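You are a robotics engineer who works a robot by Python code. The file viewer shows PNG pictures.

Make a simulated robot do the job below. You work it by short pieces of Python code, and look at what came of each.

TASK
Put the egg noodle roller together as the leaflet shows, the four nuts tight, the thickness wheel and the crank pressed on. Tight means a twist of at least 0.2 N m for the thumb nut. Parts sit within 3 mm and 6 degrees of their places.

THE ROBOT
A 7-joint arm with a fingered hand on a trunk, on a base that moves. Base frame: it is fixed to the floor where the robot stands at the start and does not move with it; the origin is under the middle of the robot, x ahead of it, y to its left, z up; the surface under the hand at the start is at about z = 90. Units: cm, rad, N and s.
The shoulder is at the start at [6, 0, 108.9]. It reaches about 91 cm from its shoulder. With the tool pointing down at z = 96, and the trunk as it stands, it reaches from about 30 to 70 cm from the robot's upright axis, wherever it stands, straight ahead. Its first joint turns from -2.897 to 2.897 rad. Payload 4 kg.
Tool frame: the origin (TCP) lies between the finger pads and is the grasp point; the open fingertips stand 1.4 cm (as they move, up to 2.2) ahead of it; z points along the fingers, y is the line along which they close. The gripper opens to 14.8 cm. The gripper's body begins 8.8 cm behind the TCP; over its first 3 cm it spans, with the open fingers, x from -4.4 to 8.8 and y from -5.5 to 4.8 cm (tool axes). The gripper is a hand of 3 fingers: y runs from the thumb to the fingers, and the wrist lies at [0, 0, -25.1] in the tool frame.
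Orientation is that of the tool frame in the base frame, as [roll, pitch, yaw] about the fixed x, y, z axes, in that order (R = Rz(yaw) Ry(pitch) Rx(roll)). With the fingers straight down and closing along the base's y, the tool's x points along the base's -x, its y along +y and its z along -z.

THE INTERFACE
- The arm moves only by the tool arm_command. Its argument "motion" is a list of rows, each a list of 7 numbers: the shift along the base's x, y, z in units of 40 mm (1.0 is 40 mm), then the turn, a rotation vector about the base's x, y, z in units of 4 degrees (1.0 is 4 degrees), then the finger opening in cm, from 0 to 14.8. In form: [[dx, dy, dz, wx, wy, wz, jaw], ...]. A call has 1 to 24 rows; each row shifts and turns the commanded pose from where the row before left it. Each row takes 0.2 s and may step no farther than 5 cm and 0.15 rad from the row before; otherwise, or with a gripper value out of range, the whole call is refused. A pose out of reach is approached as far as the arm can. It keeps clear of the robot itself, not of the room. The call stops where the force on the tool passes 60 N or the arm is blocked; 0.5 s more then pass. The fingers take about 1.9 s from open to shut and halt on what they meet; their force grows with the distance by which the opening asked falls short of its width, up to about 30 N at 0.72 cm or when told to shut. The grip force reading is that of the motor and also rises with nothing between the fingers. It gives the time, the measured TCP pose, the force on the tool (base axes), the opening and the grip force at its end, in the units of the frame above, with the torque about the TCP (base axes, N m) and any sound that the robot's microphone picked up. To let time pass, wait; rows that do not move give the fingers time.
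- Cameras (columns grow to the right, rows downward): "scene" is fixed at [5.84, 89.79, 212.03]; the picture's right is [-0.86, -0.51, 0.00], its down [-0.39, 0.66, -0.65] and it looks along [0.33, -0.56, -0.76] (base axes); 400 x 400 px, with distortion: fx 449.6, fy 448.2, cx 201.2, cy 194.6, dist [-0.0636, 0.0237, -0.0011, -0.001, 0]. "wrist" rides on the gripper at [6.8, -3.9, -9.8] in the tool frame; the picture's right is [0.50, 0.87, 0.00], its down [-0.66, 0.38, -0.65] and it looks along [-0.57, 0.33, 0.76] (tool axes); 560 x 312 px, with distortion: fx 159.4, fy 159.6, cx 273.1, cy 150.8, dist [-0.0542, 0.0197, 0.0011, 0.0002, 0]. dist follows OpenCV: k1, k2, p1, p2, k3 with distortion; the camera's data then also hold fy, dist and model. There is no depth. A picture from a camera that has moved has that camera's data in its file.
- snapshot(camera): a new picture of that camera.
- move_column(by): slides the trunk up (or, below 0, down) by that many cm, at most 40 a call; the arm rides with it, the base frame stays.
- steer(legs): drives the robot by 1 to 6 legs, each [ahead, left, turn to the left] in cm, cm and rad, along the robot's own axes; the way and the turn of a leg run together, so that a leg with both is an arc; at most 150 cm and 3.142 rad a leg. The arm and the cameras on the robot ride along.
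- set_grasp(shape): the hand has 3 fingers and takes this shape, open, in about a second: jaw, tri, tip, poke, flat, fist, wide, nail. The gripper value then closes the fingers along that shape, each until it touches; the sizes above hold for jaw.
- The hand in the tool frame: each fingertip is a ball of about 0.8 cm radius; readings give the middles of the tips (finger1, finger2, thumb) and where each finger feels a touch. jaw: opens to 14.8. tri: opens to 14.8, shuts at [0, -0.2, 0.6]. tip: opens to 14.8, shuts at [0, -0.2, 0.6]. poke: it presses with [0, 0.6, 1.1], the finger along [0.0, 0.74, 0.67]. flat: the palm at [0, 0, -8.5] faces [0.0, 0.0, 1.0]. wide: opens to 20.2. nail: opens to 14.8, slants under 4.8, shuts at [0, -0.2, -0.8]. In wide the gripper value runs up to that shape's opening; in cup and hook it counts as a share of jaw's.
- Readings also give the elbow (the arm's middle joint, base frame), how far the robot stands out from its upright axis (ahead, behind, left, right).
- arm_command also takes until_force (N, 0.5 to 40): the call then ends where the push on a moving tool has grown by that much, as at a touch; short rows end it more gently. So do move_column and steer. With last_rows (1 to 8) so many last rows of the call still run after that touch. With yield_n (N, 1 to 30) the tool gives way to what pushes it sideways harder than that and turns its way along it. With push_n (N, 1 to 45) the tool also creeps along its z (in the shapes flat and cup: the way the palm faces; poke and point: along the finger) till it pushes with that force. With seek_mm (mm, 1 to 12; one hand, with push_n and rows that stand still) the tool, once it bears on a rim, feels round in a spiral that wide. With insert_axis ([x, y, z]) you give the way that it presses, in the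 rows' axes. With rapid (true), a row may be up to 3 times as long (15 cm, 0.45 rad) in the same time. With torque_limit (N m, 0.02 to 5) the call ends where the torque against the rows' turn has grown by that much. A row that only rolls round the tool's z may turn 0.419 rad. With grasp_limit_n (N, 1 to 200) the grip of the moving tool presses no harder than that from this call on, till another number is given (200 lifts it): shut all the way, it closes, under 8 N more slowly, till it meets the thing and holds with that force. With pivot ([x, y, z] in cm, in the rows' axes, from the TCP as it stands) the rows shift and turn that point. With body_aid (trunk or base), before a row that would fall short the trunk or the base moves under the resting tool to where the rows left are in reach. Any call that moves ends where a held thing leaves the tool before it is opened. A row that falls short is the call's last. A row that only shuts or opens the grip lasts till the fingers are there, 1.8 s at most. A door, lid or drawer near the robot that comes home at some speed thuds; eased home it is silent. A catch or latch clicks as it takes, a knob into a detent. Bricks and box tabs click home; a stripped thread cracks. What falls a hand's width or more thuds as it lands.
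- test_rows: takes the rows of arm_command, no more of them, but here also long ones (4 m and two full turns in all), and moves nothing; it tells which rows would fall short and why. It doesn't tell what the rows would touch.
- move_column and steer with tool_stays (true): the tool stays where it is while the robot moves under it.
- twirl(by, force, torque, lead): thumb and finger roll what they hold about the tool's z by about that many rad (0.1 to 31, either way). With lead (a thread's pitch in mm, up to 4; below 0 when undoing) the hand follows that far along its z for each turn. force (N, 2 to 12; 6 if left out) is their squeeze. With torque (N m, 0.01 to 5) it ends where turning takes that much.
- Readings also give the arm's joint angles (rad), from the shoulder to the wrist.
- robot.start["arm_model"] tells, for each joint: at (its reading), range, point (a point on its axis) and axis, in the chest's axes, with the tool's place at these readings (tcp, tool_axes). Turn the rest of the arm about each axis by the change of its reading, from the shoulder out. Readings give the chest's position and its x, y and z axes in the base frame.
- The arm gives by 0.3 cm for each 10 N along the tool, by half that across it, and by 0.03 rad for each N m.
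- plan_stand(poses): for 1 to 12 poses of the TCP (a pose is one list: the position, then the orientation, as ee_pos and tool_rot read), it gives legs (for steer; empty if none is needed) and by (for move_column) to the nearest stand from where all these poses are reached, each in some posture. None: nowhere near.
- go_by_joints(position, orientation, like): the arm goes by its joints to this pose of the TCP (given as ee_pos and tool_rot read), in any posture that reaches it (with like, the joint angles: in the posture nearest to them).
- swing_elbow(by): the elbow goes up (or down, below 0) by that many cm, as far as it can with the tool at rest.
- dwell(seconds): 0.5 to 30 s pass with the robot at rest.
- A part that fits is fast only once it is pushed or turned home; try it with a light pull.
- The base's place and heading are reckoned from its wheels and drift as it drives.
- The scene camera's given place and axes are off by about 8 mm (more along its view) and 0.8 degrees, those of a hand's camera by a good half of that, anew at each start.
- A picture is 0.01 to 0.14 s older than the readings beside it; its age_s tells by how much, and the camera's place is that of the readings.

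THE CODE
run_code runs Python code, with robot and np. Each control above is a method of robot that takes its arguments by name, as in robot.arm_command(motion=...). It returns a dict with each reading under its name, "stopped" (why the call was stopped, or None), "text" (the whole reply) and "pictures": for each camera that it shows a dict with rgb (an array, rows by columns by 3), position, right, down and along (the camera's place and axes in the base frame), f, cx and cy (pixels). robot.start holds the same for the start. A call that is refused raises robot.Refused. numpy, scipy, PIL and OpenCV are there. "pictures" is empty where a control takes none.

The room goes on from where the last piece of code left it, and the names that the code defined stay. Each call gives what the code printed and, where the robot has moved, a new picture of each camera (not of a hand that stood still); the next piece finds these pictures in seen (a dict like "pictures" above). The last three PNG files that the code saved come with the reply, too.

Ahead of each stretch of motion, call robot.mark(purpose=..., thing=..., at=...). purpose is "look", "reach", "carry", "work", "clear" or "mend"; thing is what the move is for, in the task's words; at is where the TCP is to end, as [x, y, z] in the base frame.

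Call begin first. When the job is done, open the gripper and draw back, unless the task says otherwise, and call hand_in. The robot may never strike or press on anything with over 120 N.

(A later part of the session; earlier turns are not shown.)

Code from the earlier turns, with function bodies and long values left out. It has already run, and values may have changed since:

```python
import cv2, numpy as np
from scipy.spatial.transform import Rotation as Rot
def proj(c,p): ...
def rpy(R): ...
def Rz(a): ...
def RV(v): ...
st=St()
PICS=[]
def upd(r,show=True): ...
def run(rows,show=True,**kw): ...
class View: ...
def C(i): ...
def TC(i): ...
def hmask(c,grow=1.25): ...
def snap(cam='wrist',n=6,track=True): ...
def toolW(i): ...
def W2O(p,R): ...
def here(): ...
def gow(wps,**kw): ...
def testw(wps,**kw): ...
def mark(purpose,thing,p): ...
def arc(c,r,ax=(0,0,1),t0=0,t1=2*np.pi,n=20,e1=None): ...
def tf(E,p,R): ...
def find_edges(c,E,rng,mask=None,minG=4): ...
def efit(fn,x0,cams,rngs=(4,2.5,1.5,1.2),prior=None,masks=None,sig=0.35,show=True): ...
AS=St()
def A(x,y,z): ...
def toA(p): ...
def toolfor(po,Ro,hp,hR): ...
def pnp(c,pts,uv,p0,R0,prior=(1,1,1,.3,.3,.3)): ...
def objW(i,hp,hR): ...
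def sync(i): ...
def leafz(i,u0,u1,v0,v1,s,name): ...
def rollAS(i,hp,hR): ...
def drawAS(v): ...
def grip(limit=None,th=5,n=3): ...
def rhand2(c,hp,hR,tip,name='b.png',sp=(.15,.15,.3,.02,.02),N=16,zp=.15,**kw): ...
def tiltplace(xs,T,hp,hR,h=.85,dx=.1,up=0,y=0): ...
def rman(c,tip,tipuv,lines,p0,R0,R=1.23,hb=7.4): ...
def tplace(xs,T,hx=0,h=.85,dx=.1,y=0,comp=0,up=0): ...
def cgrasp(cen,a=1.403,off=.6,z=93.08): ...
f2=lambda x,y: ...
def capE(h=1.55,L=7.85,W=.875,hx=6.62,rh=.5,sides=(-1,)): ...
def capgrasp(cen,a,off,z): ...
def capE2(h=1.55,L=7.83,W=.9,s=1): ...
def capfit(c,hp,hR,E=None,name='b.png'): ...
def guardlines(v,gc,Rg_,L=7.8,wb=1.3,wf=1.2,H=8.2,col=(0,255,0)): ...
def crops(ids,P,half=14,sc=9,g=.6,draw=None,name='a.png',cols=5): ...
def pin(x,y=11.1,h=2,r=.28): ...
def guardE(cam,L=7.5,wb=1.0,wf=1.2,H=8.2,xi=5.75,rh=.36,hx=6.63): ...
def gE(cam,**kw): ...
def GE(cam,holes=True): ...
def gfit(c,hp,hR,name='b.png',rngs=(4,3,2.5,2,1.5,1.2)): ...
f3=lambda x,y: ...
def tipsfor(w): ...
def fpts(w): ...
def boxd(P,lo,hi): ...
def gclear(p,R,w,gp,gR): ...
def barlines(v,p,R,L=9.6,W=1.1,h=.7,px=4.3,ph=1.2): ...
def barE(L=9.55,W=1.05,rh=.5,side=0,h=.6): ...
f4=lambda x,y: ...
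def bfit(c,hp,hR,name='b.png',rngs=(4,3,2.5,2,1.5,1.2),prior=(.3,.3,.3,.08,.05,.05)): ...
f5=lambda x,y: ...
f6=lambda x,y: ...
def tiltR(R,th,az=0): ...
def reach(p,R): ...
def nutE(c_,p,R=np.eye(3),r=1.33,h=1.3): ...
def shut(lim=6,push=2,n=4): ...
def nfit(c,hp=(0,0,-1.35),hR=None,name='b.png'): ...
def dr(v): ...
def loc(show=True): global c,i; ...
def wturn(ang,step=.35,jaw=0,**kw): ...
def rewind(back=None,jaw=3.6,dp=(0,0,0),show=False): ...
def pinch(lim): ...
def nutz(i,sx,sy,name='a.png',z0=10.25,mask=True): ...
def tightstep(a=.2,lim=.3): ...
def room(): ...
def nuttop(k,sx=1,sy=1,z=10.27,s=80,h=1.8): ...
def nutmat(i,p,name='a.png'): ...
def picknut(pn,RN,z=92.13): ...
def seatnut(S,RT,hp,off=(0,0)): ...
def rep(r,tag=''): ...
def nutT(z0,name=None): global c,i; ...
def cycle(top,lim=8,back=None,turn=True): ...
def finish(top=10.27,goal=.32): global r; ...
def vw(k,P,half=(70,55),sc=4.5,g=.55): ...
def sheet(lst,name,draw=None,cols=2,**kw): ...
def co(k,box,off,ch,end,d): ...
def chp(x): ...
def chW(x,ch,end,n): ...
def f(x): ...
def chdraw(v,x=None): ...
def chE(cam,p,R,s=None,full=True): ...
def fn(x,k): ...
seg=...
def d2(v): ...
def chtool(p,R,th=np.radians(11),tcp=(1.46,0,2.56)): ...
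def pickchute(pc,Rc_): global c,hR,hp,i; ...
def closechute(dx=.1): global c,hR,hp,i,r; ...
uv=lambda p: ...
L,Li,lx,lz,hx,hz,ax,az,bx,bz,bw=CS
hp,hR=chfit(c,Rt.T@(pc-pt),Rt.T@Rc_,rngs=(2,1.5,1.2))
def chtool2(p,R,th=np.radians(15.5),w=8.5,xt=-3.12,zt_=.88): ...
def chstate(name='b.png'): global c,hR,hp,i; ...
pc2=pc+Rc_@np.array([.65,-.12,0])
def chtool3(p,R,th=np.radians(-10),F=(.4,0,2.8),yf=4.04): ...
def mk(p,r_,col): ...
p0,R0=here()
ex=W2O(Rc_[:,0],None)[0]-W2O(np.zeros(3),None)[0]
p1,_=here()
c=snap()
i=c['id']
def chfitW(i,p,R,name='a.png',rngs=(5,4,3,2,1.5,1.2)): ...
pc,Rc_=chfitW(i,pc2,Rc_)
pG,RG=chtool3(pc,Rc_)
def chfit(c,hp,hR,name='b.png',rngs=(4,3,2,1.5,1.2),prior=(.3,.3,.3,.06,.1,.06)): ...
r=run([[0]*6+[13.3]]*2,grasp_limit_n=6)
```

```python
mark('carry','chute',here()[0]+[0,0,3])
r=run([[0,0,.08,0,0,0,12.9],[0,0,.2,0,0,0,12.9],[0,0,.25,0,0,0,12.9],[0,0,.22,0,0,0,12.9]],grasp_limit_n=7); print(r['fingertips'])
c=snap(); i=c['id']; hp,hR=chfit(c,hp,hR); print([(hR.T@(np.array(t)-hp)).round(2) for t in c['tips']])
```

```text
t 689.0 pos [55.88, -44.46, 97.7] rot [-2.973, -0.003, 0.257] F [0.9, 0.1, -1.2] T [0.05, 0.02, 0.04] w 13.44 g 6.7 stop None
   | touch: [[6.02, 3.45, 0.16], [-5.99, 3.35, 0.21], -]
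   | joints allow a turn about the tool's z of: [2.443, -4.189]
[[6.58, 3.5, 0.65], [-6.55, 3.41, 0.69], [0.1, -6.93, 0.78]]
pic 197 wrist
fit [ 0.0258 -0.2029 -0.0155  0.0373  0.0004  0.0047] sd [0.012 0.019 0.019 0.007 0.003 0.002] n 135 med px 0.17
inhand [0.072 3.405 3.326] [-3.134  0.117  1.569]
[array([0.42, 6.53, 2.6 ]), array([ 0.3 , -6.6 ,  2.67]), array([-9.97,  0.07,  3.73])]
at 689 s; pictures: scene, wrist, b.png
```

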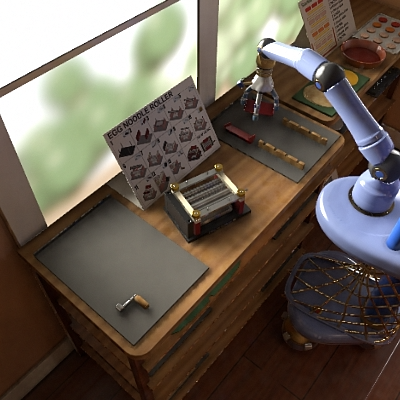

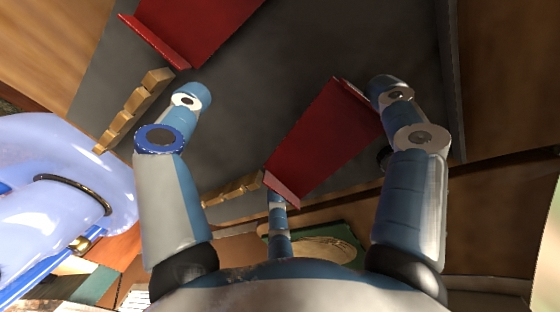

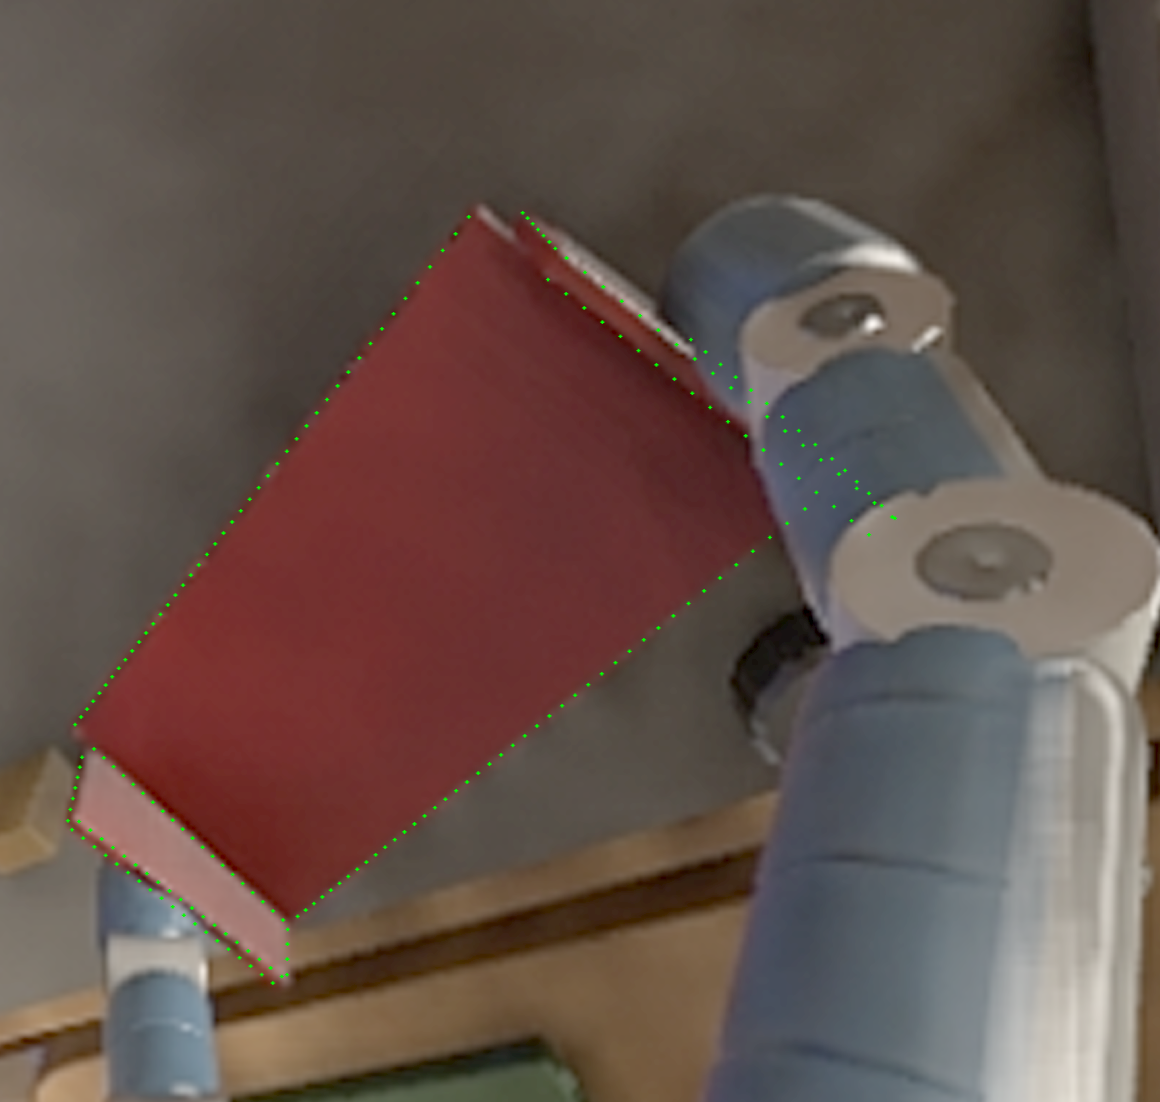

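```python
sync(i); p0,R0=here()
Rch=AS.R.copy(); SXc=1
pT,RT=toolfor(A(SXc*AS.hx,0,9.95+1.1),Rch,hp,hR); print(pT,rpy(RT))
wps=[(p0+[-1,1,6],R0),(np.array([52,-22,110]),RV(Rot.from_matrix(RT@R0.T).as_rotvec()*.6)@R0),(pT+[0,-1,2.5],RT),(pT,RT)]
testw(wps)
mark('carry','chute',pT)
r=gow(wps,v=3,rnd=3.5,hold=1); print(r['fingertips'])
loc(); hp,hR=chfit(c,hp,hR)
def chrep():
    po,Ro=objW(i,hp,hR); print('holes',[toA(po+Ro@np.array([0,s*3.9,0])).round(2) for s in(1,-1)],'rpy',rpy(Rch.T@Ro).round(3))
chrep(); dr(View(C(i),(130,0,450,230),3.8,g=.7)).save('a.png')
```

```text
[ 53.62731827   3.90088941 106.42354119] [-3.02470705  0.0078361   1.07535478]
every row is in reach
fingertips at the last pose, as now bent (base frame): [[60.2, 8.3, 105.2], [53.8, -3.3, 105.3], [48.0, 7.4, 106.3]]
t 693.6 pos [54.16, 4.31, 106.4] rot [-3.021, 0.012, 1.072] F [0.1, 1.0, -2.0] T [0.02, 0.04, -0.01] w 13.43 g 6.9 stop None
   | touch: [[5.97, 3.52, 0.18], [-6.02, 3.42, 0.3], -]
   | joints allow a turn about the tool's z of: [2.094, -4.189]
[[6.58, 3.5, 0.65], [-6.55, 3.41, 0.69], [0.1, -6.93, 0.78]]
pic 198 wrist
leaf 198 27 [0.03 0.05]
dp [-0.057  0.035  0.059 -0.001 -0.001  0.   ] stand [-0.505 -0.354  0.005] tool [ 3.62 -0.09 14.66]
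fit [ 0.0122 -0.0276  0.0351  0.0067 -0.0057  0.0024] sd [0.011 0.018 0.017 0.006 0.003 0.002] n 130 med px 0.13
inhand [0.084 3.377 3.361] [-3.14   0.11   1.571]
holes [array([ 6.57,  3.85, 10.88]), array([ 6.56, -3.95, 10.96])] rpy [-0.01   0.011 -0.001]
at 694 s; pictures: scene, wrist, b.png, a.png
```

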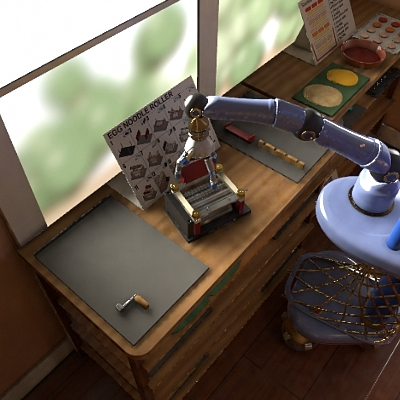

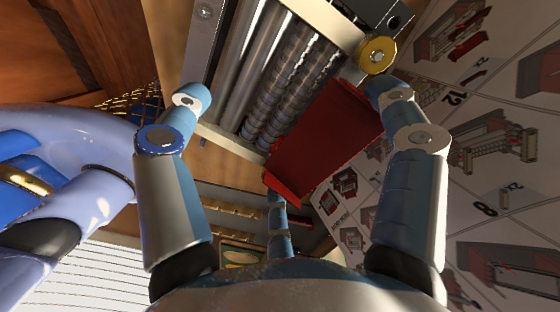

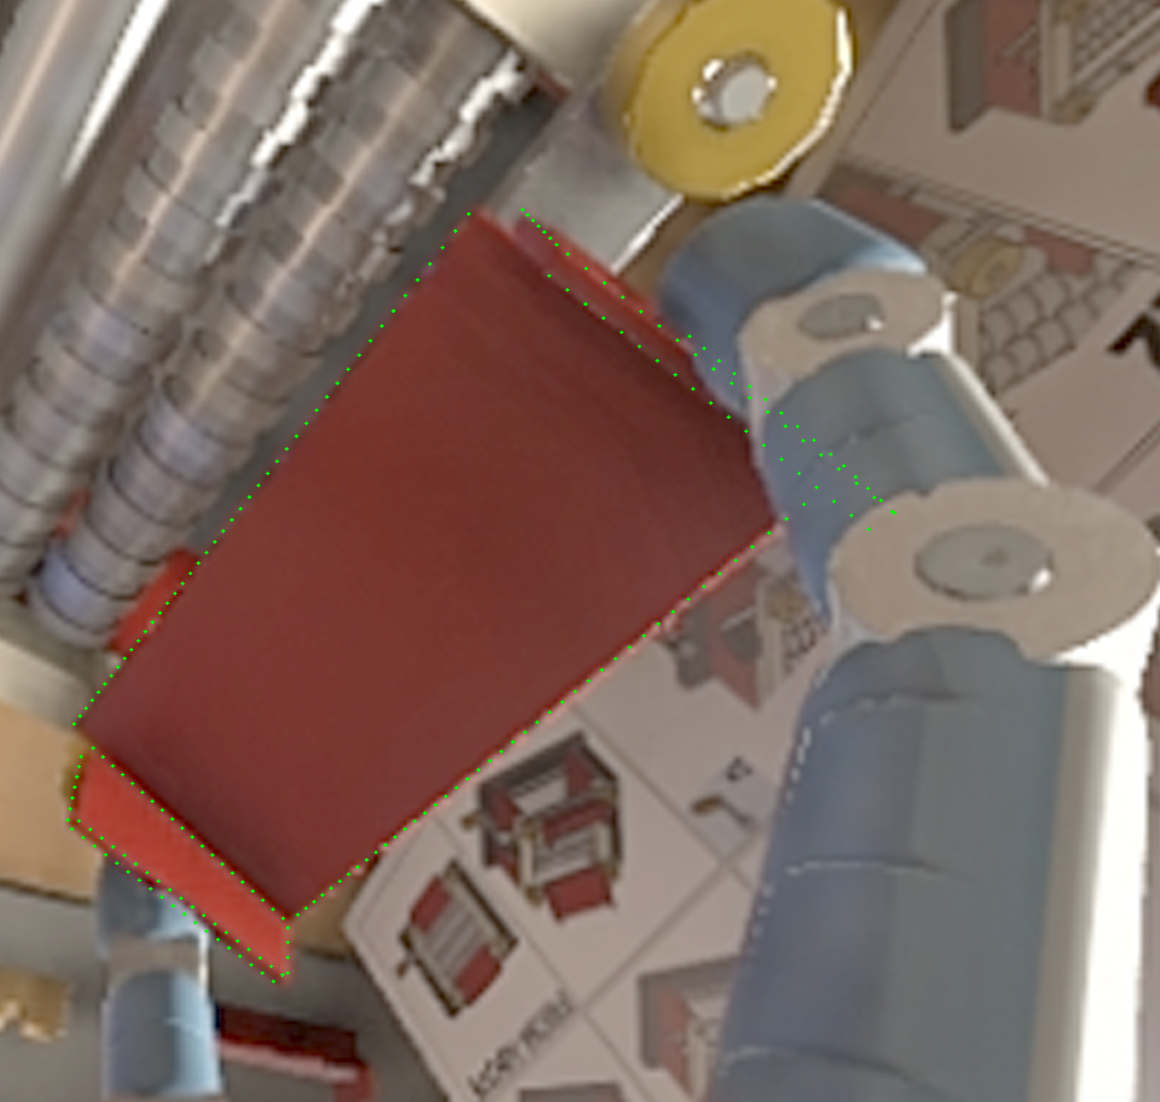

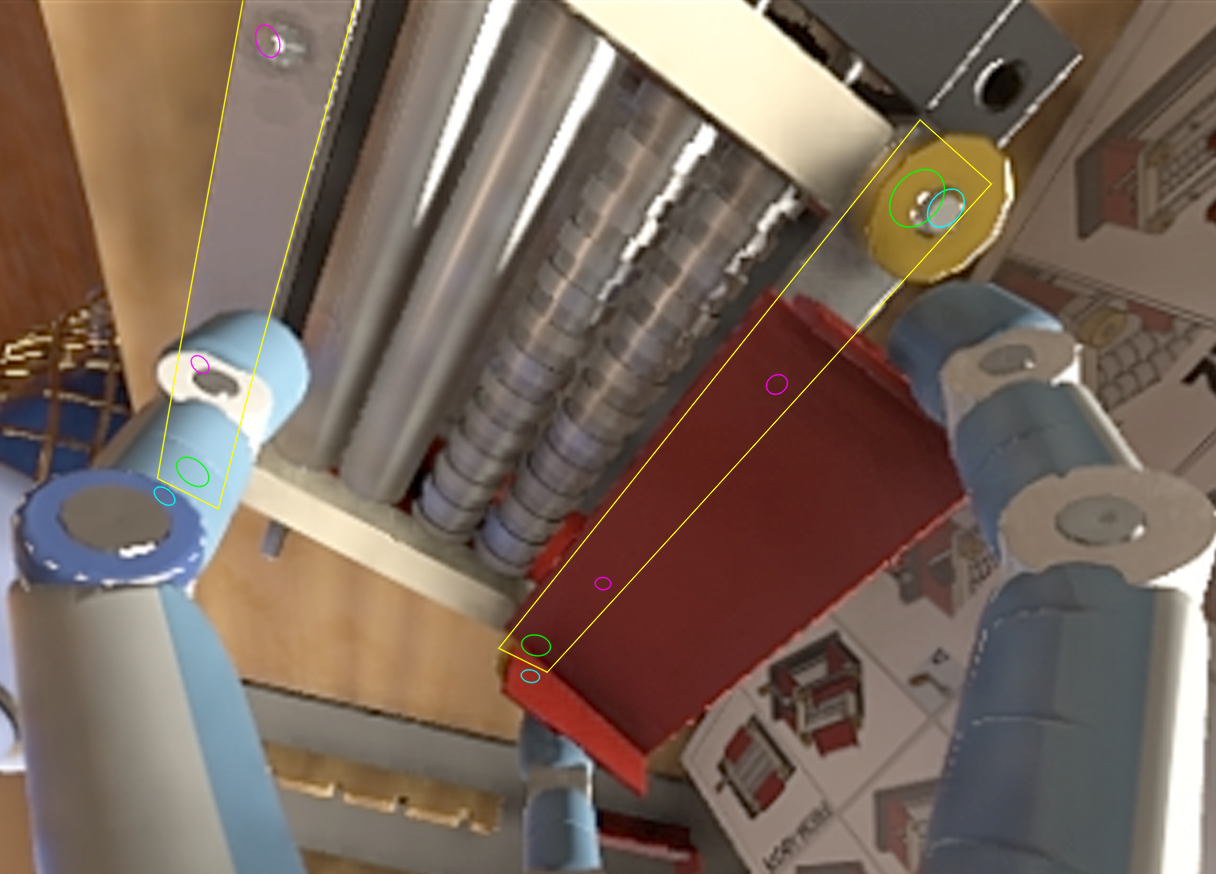

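```python
sync(i)
pT,RT=toolfor(A(SXc*AS.hx,0,10.3),Rch,hp,hR); pE=pT+[0,0,-1.4]
mark('carry','chute',pE)
gow([(pT,RT)],v=.35,ease=False,show=False)
r=gow([(pE,RT)],v=.2,ease=False,until_force=3.2); print(r['fingertips'])
loc(); hp,hR=chfit(c,hp,hR); chrep()
```

```text
t 696.5 pos [54.15, 4.27, 104.27] rot [-3.032, 0.001, 1.07] F [-1.4, 0.8, -1.0] T [0.03, 0.01, -0.06] w 12.81 g 0.0 stop None
   | touch: [[5.89, 3.81, 0.48], [-6.17, 3.79, 0.47], -]
   | joints allow a turn about the tool's z of: [2.094, -4.189]
[[6.54, 3.77, 0.48], [-6.57, 3.83, 0.37], [0.02, -7.15, 0.62]]
pic 199 wrist
leaf 199 25 [0.28 0.18]
dp [-0.016  0.015 -0.026 -0.001  0.    -0.   ] stand [-0.51  -0.357  0.005] tool [ 3.57 -0.05 12.61]
fit [-0.1017 -0.1236 -0.1831  0.2184 -0.0399  0.0176] sd [0.015 0.028 0.031 0.006 0.004 0.002] n 130 med px 0.2
inhand [-0.018  3.254  3.178] [ 3.102 -0.108  1.589]
holes [array([6.5 , 3.83, 8.95]), array([ 6.42, -3.97,  9.26])] rpy [-0.042  0.215 -0.018]
at 696 s; pictures: scene, wrist, b.png
```

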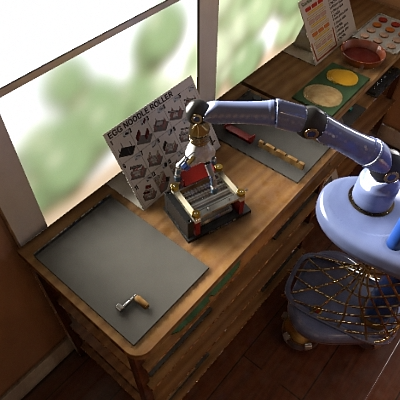

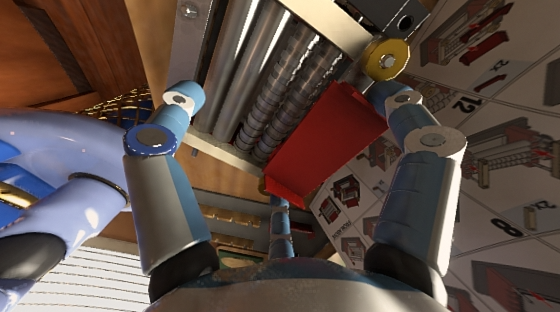

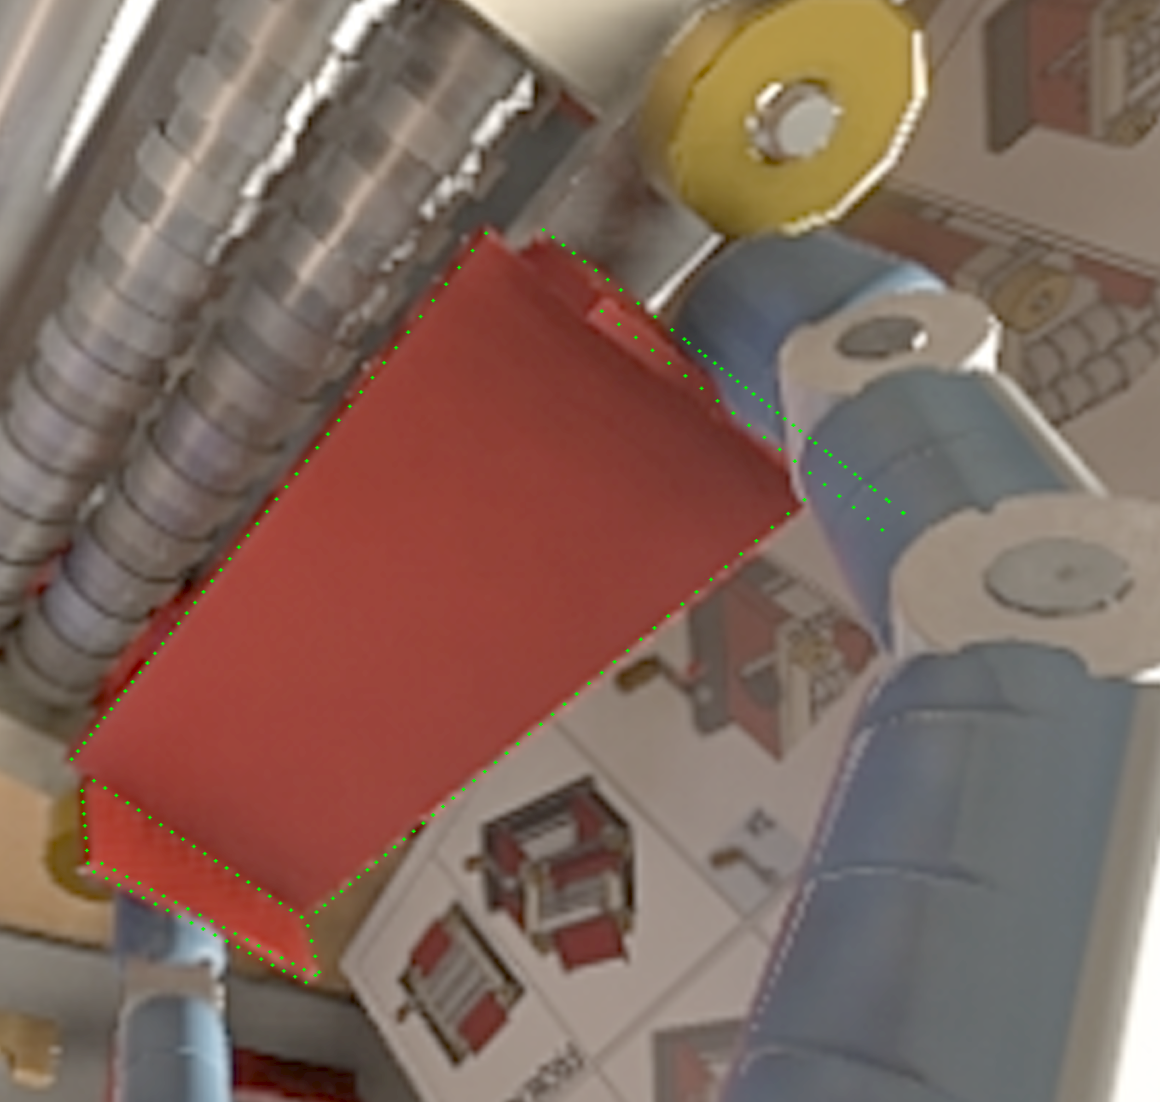

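```python
uv=lambda p:np.array([250,40])+np.array(p)/5.8
P=[(ax,-Li,az),(bx,-Li,bz),(ax,-Li,1.35),(hx,-Li,hz),(lx,-L,1.15),(lx,L,1.15),(ax,Li,az),(ax,L,az),(ax,Li,1.35),(ax,L,1.35)]
U=[uv(p) for p in[(94,866),(318,975),(95,778),(305,915),(68,762),(490,226),(588,320),(610,298),(520,250),(543,232)]]
p_,R_=pnp(TC(c),P,U,hp,hR,prior=(2,2,2,1,1,1))
po,Ro=objW(i,p_,R_); print('holes',[toA(po+Ro@np.array([0,s*3.9,0])).round(2) for s in(1,-1)],'rpy',rpy(Rch.T@Ro).round(3))
hp,hR=chfit(c,p_,R_,rngs=(1.5,1.2,1.2)); chrep()
View(C(i),(290,60,410,150),9,g=.5).save('a.png')
cs=snap('scene'); u=proj(C(cs['id']),A(6.6,0,11)); View(C(cs['id']),(int(u[0])-30,int(u[1])-30,int(u[0])+30,int(u[1])+30),14,g=.6).save('c.png')
```

```text
pnp res [ 0.3 -1.4  0.3 -0.5 -0.7  0.4  0.5 -0.3 -0.7  2.2  3.  -2.3 -0.9  0.1 -1.3  0.1  0.4  1.2 -0.7  0.8]
holes [array([6.36, 3.89, 9.29]), array([ 6.45, -3.91,  9.18])] rpy [0.014 0.216 0.015]
fit [-0.1272  0.0705  0.1212  0.0026 -0.0359  0.0187] sd [0.015 0.028 0.031 0.006 0.003 0.002] n 131 med px 0.17
inhand [-0.09   3.25   3.177] [ 3.118 -0.111  1.579]
holes [array([6.47, 3.76, 9.01]), array([ 6.45, -4.04,  9.2 ])] rpy [-0.024  0.219 -0.008]
pic 200 scene
at 696 s; pictures: b.png, a.png, c.png
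```

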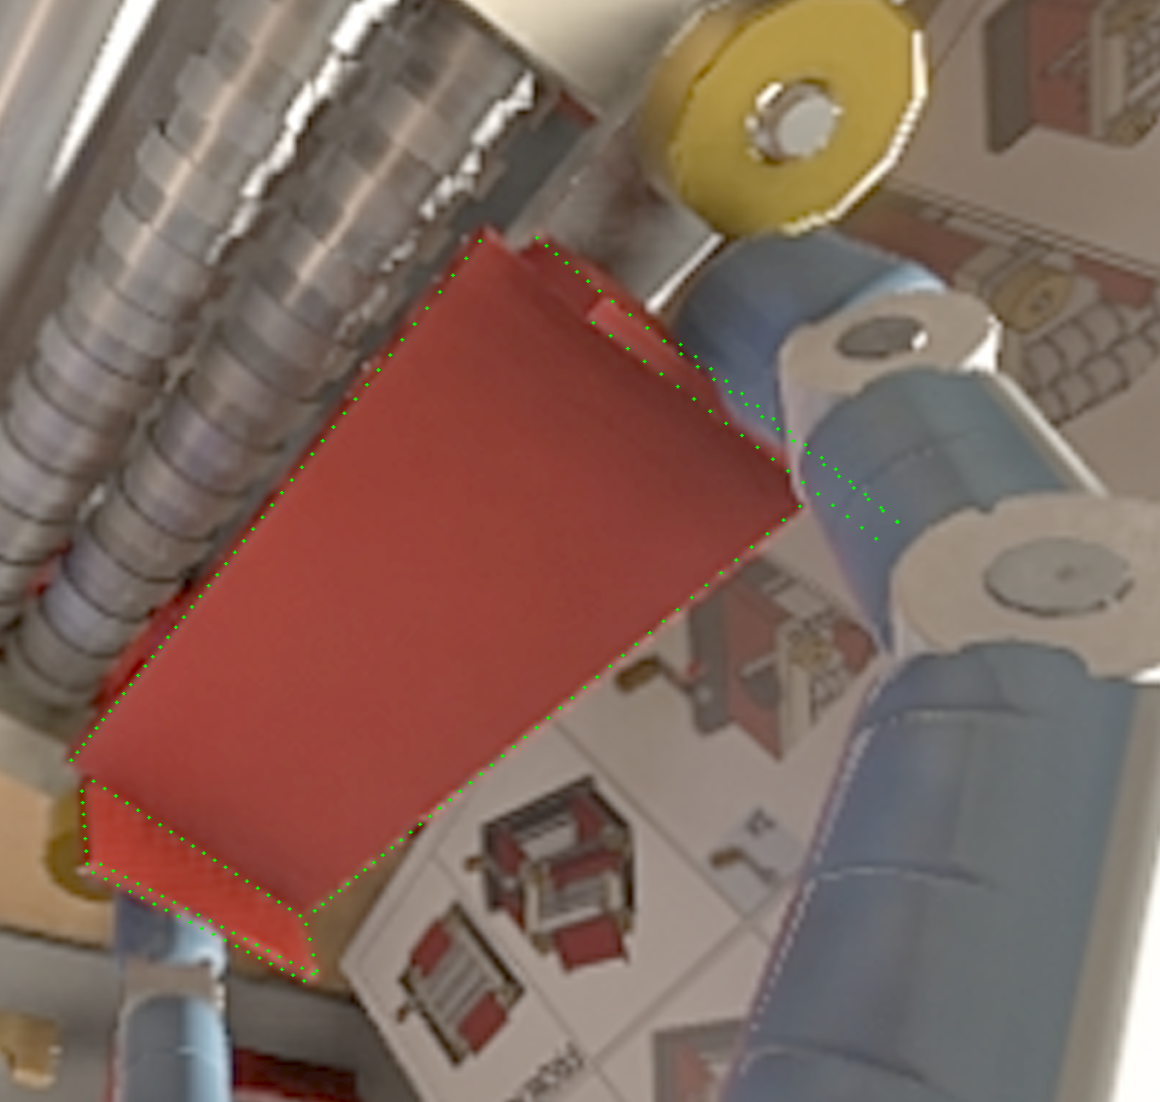

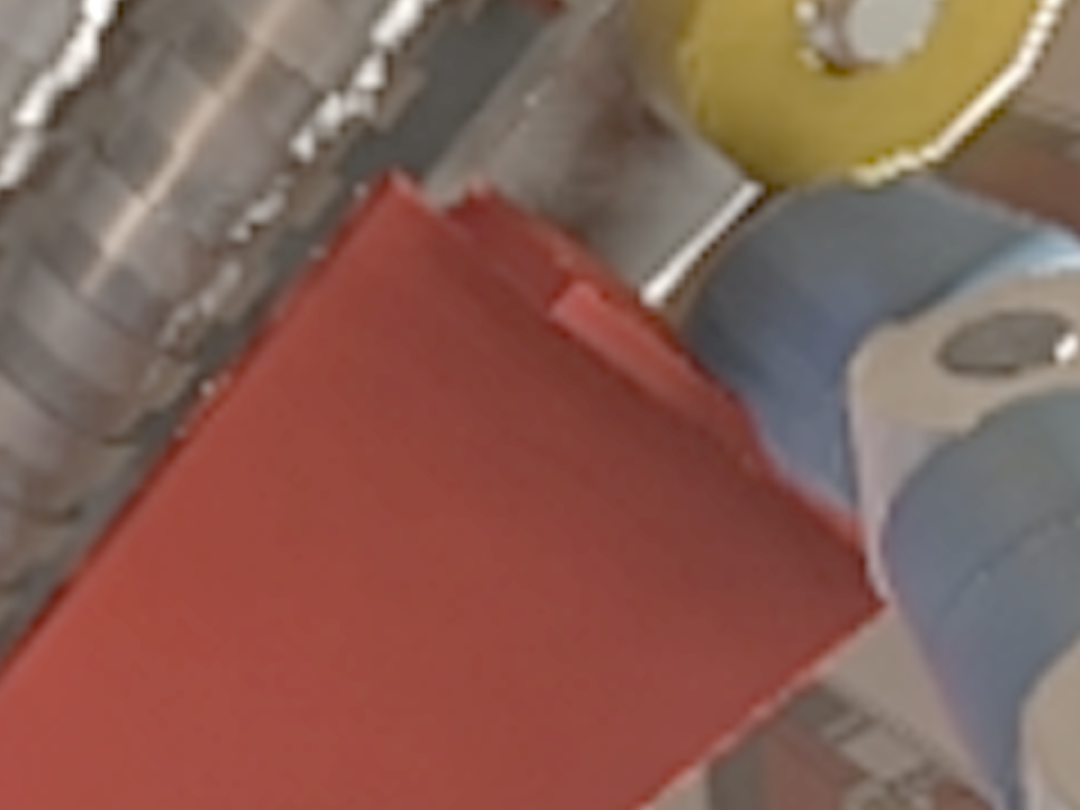

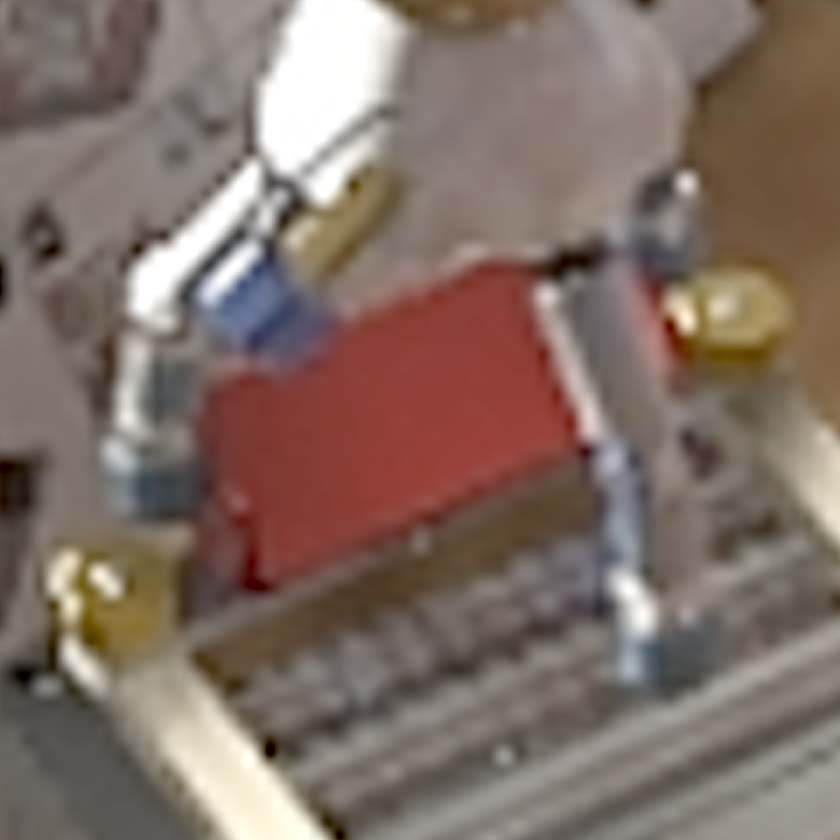

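```python
sync(i); p0,R0=here()
mark('mend','chute',p0-AS.R[:,0]*.6)
r=gow([(p0-AS.R[:,0]*.55+[0,0,.03],R0)],v=.2,ease=False,until_force=4); print(r['fingertips'])
r=run([[0]*6+[15.2]]); print(r['fingertips'])
loc(); pt,Rt=toolW(i); hp,hR=chfit(c,Rt.T@(A(AS.hx,0,9.0)-pt),Rt.T@Rch,rngs=(5,4,3,2,1.5,1.2)); chrep()
```

```text
t 697.6 pos [53.86, 4.52, 104.28] rot [-3.037, 0.001, 1.069] F [-0.3, -1.1, 0.5] T [0.02, -0.05, -0.05] w 13.21 g 0.0 stop None
   | touch: [[6.02, 3.63, 0.53], [-5.97, 3.64, 0.44], -]
   | joints allow a turn about the tool's z of: [2.094, -4.189]
[[6.45, 3.7, 0.63], [-6.52, 3.73, 0.6], [0.07, -7.27, 0.58]]
t 699.0 pos [53.85, 4.56, 104.26] rot [-3.035, 0.001, 1.071] F [-0.2, -0.1, 0.9] T [-0.02, 0.04, 0.0] w 15.02 g 0.1 stop None
   | mean force: [-0.25, -0.26, 0.3]
   | joints allow a turn about the tool's z of: [2.094, -4.189]
[[7.2, 4.22, 0.51], [-7.33, 4.22, 0.51], [-0.01, -8.42, 0.5]]
pic 201 wrist
leaf 201 24 [0.16 0.22]
dp [-0.02   0.065 -0.03  -0.001 -0.     0.001] stand [-0.515 -0.368  0.005] tool [ 3.09  0.02 12.54]
fit [ 0.0451 -0.2812  0.0028  0.007   0.0089 -0.0149] sd [0.012 0.02  0.018 0.007 0.002 0.002] n 152 med px 0.24
inhand [0.032 3.61  3.15 ] [-3.131  0.1    1.557]
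holes [array([6.29, 3.94, 9.07]), array([ 6.4 , -3.85,  8.99])] rpy [0.01  0.007 0.014]
at 699 s; pictures: scene, wrist, b.png
```

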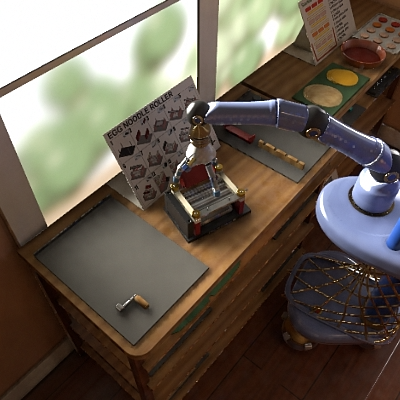

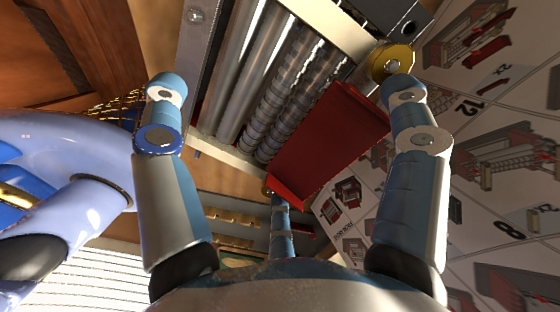

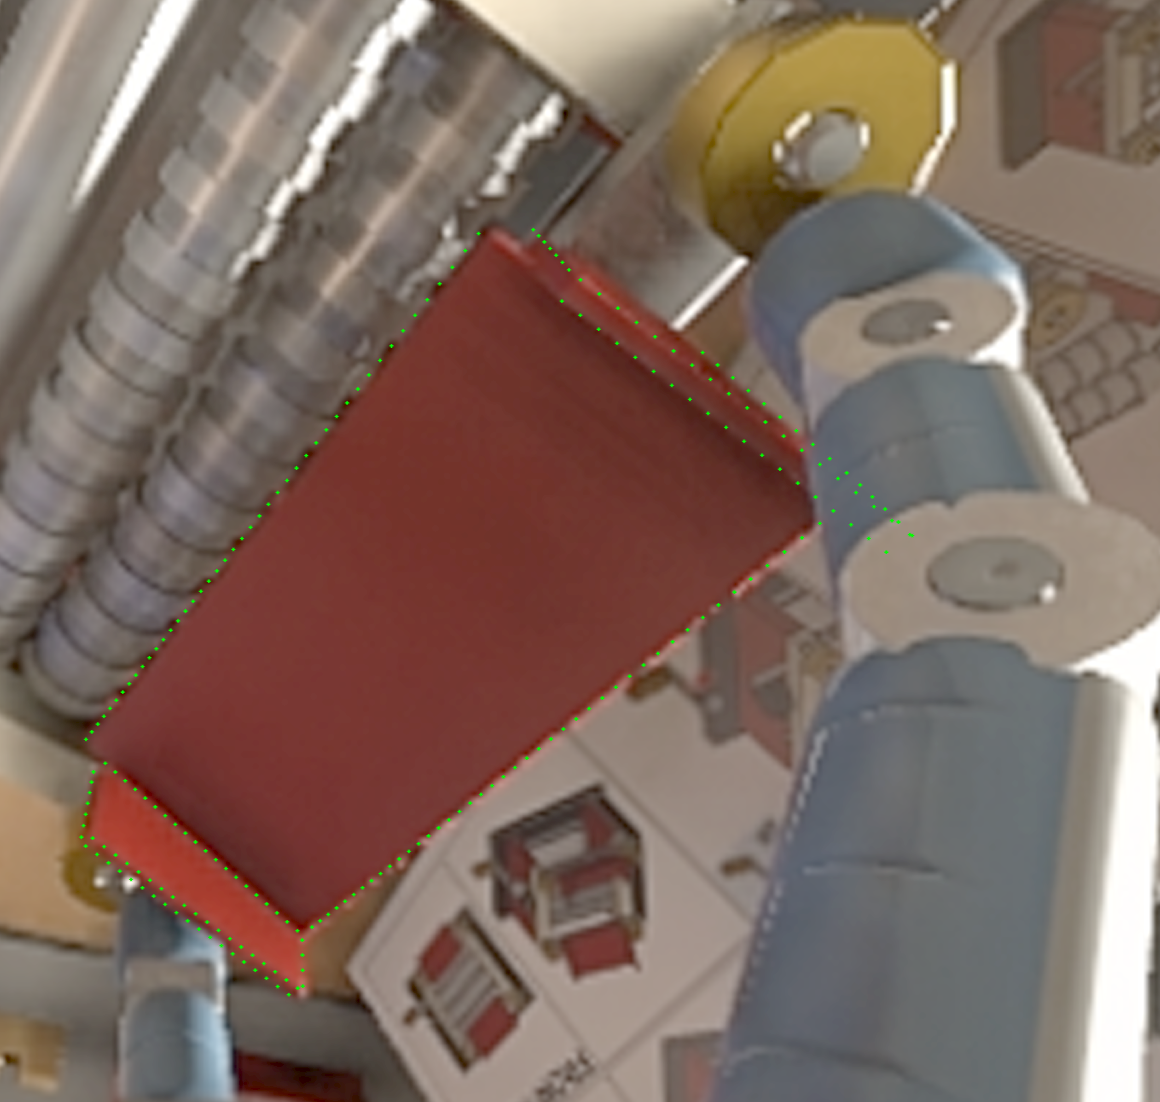

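```python
sync(i); p0,R0=here()
mark('clear','chute',p0+[0,0,5])
r=gow([(p0+[0,0,1],R0,16.2),(p0+[0,0,4.5],R0,16.2)],v=1.2)
loc()
def chprof(v,p,R,col=(0,255,0)):
    for e in(-1,1): v.line([p+R@np.array([a,e*L,b]) for a,b in[(-1.1,0),(1.1,0),(1.1,1.08),(hx,hz-.3),(bx,bz),(ax,az),(ax,1.3),(lx,1.2),(lx,1.0),(-1.1,1.08)]],col,True)
    return v
pt,Rt=toolW(i); hq,hQ=chfit(c,Rt.T@(A(AS.hx-.25,0,9.0)-pt),Rt.T@Rch,rngs=(3,2,1.5,1.2),name=None); po,Ro=objW(i,hq,hQ); print(toA(po),rpy(Rch.T@Ro))
u=proj(C(i),A(6.6,6,10)); b=(int(u[0])-45,int(u[1])-45,int(u[0])+45,int(u[1])+45)
v=View(C(i),b,11,g=.5); v.save('a.png'); chprof(dr(v),po,Ro).save('b.png')
```

```text
t 700.6 pos [53.67, 4.5, 108.72] rot [-3.035, 0.001, 1.071] F [0.1, -0.3, 0.0] T [-0.03, 0.04, 0.01] w 16.14 g 0.1 stop None
   | joints allow a turn about the tool's z of: [2.094, -4.189]
pic 202 wrist
leaf 202 38 [0.23 0.29]
dp [ 0.028  0.039 -0.008 -0.001  0.001  0.   ] stand [-0.508 -0.374  0.005] tool [ 3.08 -0.03 17.07]
fit [-0.0049 -0.0033  0.0355  0.0048  0.0045 -0.0106] sd [0.011 0.021 0.02  0.009 0.003 0.002] n 215 med px 0.22
inhand [0.03  4.125 7.711] [-3.137  0.101  1.561]
[ 6.36922158 -0.00492     8.96501189] [0.00561642 0.0048269  0.0100874 ]
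at 701 s; pictures: scene, wrist, a.png, b.png
```

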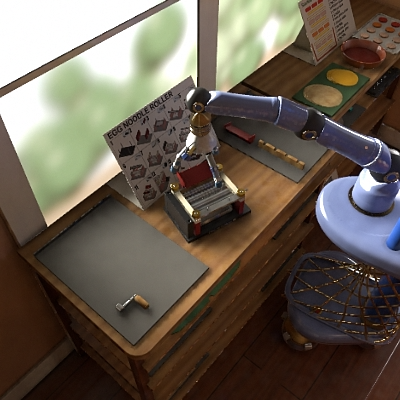

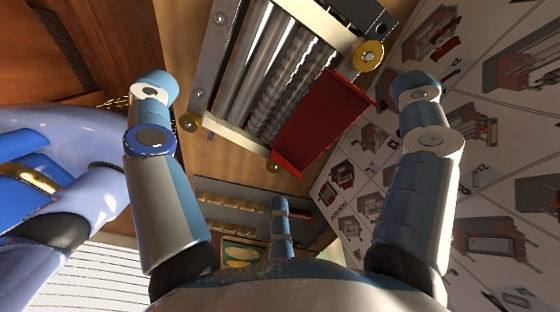

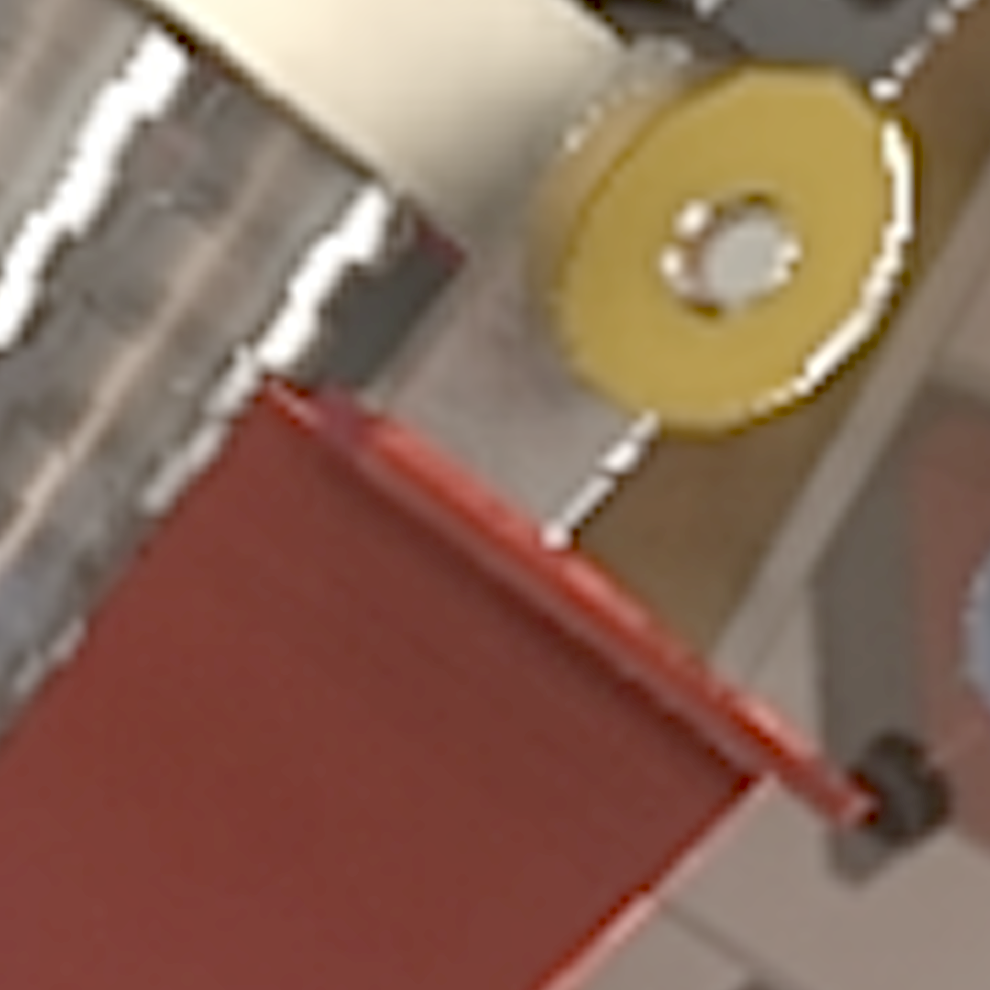

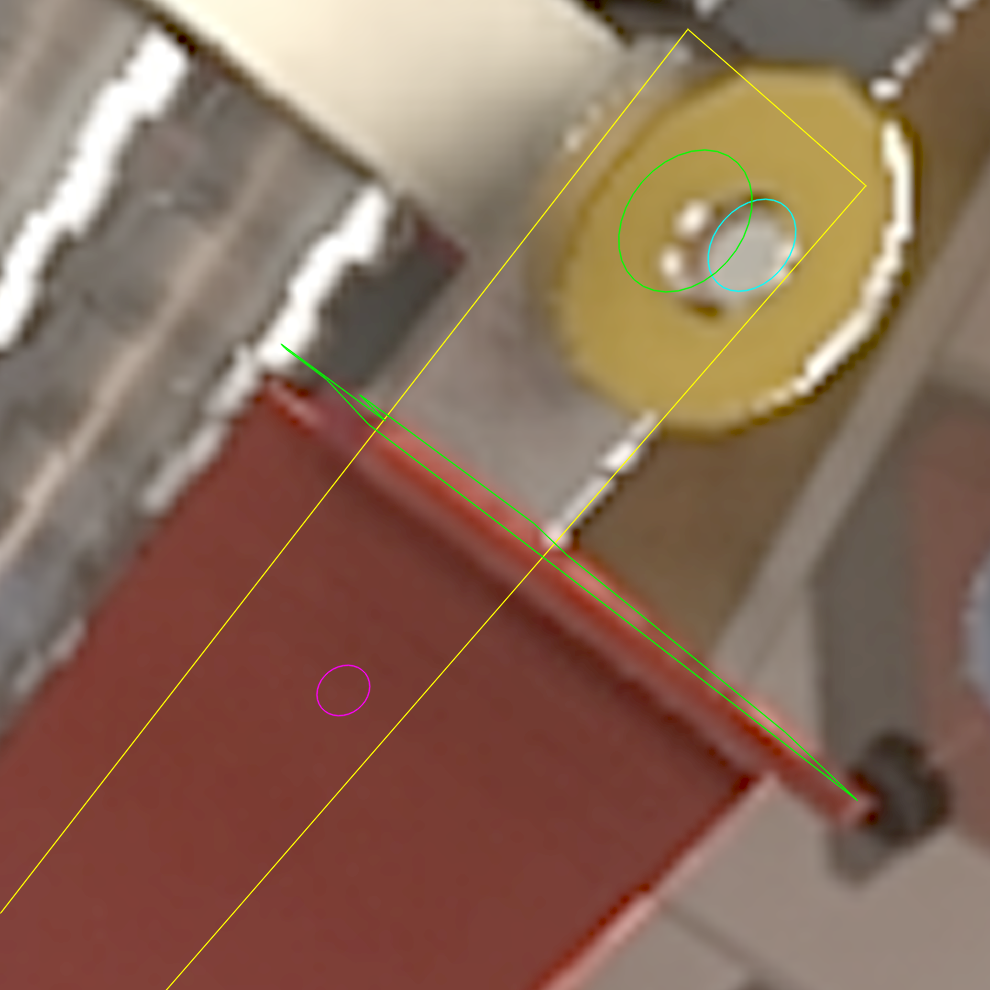

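```python
import inspect
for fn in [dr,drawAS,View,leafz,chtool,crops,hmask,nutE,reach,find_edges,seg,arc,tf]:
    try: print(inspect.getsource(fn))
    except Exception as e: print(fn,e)
loc()
View(C(i),(100,0,560,312),3,g=.7).save('a.png')
sc_=snap('scene')
from PIL import Image
Image.fromarray(sc_['rgb']).resize((1200,1200),Image.LANCZOS).save('b.png')
leafz(6,0,43,20,30.5,36,'c.png')
```

```text
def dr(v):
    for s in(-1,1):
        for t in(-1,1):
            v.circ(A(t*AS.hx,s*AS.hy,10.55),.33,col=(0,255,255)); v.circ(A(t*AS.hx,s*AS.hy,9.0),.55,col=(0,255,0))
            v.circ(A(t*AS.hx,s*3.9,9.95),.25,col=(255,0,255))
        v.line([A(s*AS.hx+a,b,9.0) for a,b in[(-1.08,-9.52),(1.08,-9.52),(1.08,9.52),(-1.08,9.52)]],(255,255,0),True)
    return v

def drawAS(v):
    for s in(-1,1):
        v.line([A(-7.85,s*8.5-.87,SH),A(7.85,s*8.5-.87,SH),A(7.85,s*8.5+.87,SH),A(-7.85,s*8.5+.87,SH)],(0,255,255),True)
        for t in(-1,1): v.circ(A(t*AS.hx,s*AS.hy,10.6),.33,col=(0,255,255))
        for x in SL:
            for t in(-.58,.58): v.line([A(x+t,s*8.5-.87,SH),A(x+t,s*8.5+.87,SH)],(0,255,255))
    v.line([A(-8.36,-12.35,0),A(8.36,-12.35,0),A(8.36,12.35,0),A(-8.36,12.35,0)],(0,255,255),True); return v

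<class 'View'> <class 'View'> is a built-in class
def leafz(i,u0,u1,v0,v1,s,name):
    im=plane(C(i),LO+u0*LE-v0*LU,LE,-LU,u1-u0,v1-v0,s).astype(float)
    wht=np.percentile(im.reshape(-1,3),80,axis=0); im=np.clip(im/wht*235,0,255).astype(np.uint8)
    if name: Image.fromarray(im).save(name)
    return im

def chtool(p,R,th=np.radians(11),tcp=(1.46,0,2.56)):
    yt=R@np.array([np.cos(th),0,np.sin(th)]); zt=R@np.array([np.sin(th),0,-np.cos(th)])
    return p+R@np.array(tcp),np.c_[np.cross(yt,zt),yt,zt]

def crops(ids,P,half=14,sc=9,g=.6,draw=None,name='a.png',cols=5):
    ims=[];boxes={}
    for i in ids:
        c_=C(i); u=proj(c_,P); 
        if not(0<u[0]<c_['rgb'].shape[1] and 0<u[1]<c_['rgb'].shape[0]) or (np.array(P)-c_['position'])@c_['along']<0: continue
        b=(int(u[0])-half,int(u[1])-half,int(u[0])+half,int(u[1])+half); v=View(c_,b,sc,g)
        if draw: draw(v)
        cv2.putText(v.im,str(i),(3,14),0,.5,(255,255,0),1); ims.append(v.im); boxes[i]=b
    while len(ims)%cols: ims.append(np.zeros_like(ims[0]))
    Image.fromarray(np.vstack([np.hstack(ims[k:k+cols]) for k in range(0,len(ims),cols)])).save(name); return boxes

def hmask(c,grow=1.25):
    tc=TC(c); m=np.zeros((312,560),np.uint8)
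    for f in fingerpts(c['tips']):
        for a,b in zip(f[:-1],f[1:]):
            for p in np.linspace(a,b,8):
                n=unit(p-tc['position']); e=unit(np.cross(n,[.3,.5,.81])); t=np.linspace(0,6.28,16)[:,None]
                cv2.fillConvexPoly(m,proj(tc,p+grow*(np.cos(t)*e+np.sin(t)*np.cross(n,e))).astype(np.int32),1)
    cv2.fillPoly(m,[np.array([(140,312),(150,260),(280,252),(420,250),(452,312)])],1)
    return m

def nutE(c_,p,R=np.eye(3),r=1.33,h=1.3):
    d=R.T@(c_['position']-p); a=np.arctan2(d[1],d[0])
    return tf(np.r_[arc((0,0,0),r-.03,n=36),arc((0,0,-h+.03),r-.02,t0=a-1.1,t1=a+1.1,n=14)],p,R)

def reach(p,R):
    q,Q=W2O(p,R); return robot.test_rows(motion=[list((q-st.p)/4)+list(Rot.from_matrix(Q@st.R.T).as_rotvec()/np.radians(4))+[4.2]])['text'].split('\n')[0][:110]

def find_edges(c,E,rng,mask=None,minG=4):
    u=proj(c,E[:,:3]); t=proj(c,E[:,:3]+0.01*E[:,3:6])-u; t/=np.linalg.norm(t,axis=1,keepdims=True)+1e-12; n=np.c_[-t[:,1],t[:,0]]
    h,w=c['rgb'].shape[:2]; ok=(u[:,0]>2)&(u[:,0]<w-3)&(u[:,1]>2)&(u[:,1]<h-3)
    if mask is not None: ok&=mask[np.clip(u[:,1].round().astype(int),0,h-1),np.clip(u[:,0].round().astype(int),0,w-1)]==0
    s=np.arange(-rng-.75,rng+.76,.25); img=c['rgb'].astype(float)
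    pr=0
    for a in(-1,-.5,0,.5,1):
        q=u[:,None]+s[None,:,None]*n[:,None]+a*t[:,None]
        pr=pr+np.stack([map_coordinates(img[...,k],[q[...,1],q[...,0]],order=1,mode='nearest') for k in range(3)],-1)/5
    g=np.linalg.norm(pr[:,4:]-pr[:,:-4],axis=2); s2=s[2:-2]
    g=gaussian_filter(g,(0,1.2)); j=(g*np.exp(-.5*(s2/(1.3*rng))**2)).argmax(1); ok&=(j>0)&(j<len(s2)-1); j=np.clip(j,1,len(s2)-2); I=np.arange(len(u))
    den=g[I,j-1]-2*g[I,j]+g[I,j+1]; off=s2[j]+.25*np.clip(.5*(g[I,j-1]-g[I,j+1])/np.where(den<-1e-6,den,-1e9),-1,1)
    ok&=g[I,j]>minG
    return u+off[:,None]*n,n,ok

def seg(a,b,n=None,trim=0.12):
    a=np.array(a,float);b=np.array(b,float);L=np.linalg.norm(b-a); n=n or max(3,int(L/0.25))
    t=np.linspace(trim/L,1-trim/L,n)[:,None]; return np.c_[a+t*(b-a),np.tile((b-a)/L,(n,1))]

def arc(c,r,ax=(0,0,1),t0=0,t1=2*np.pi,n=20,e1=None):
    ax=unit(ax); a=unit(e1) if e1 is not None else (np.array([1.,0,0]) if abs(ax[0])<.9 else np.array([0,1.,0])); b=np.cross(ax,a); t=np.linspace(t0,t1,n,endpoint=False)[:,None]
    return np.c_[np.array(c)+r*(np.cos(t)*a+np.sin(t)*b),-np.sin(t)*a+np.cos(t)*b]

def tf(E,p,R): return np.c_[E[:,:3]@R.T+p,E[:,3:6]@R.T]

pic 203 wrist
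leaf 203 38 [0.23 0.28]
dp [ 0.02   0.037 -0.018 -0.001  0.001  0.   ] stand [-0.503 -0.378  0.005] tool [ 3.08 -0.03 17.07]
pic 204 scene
at 701 s; pictures: a.png, b.png, c.png
```

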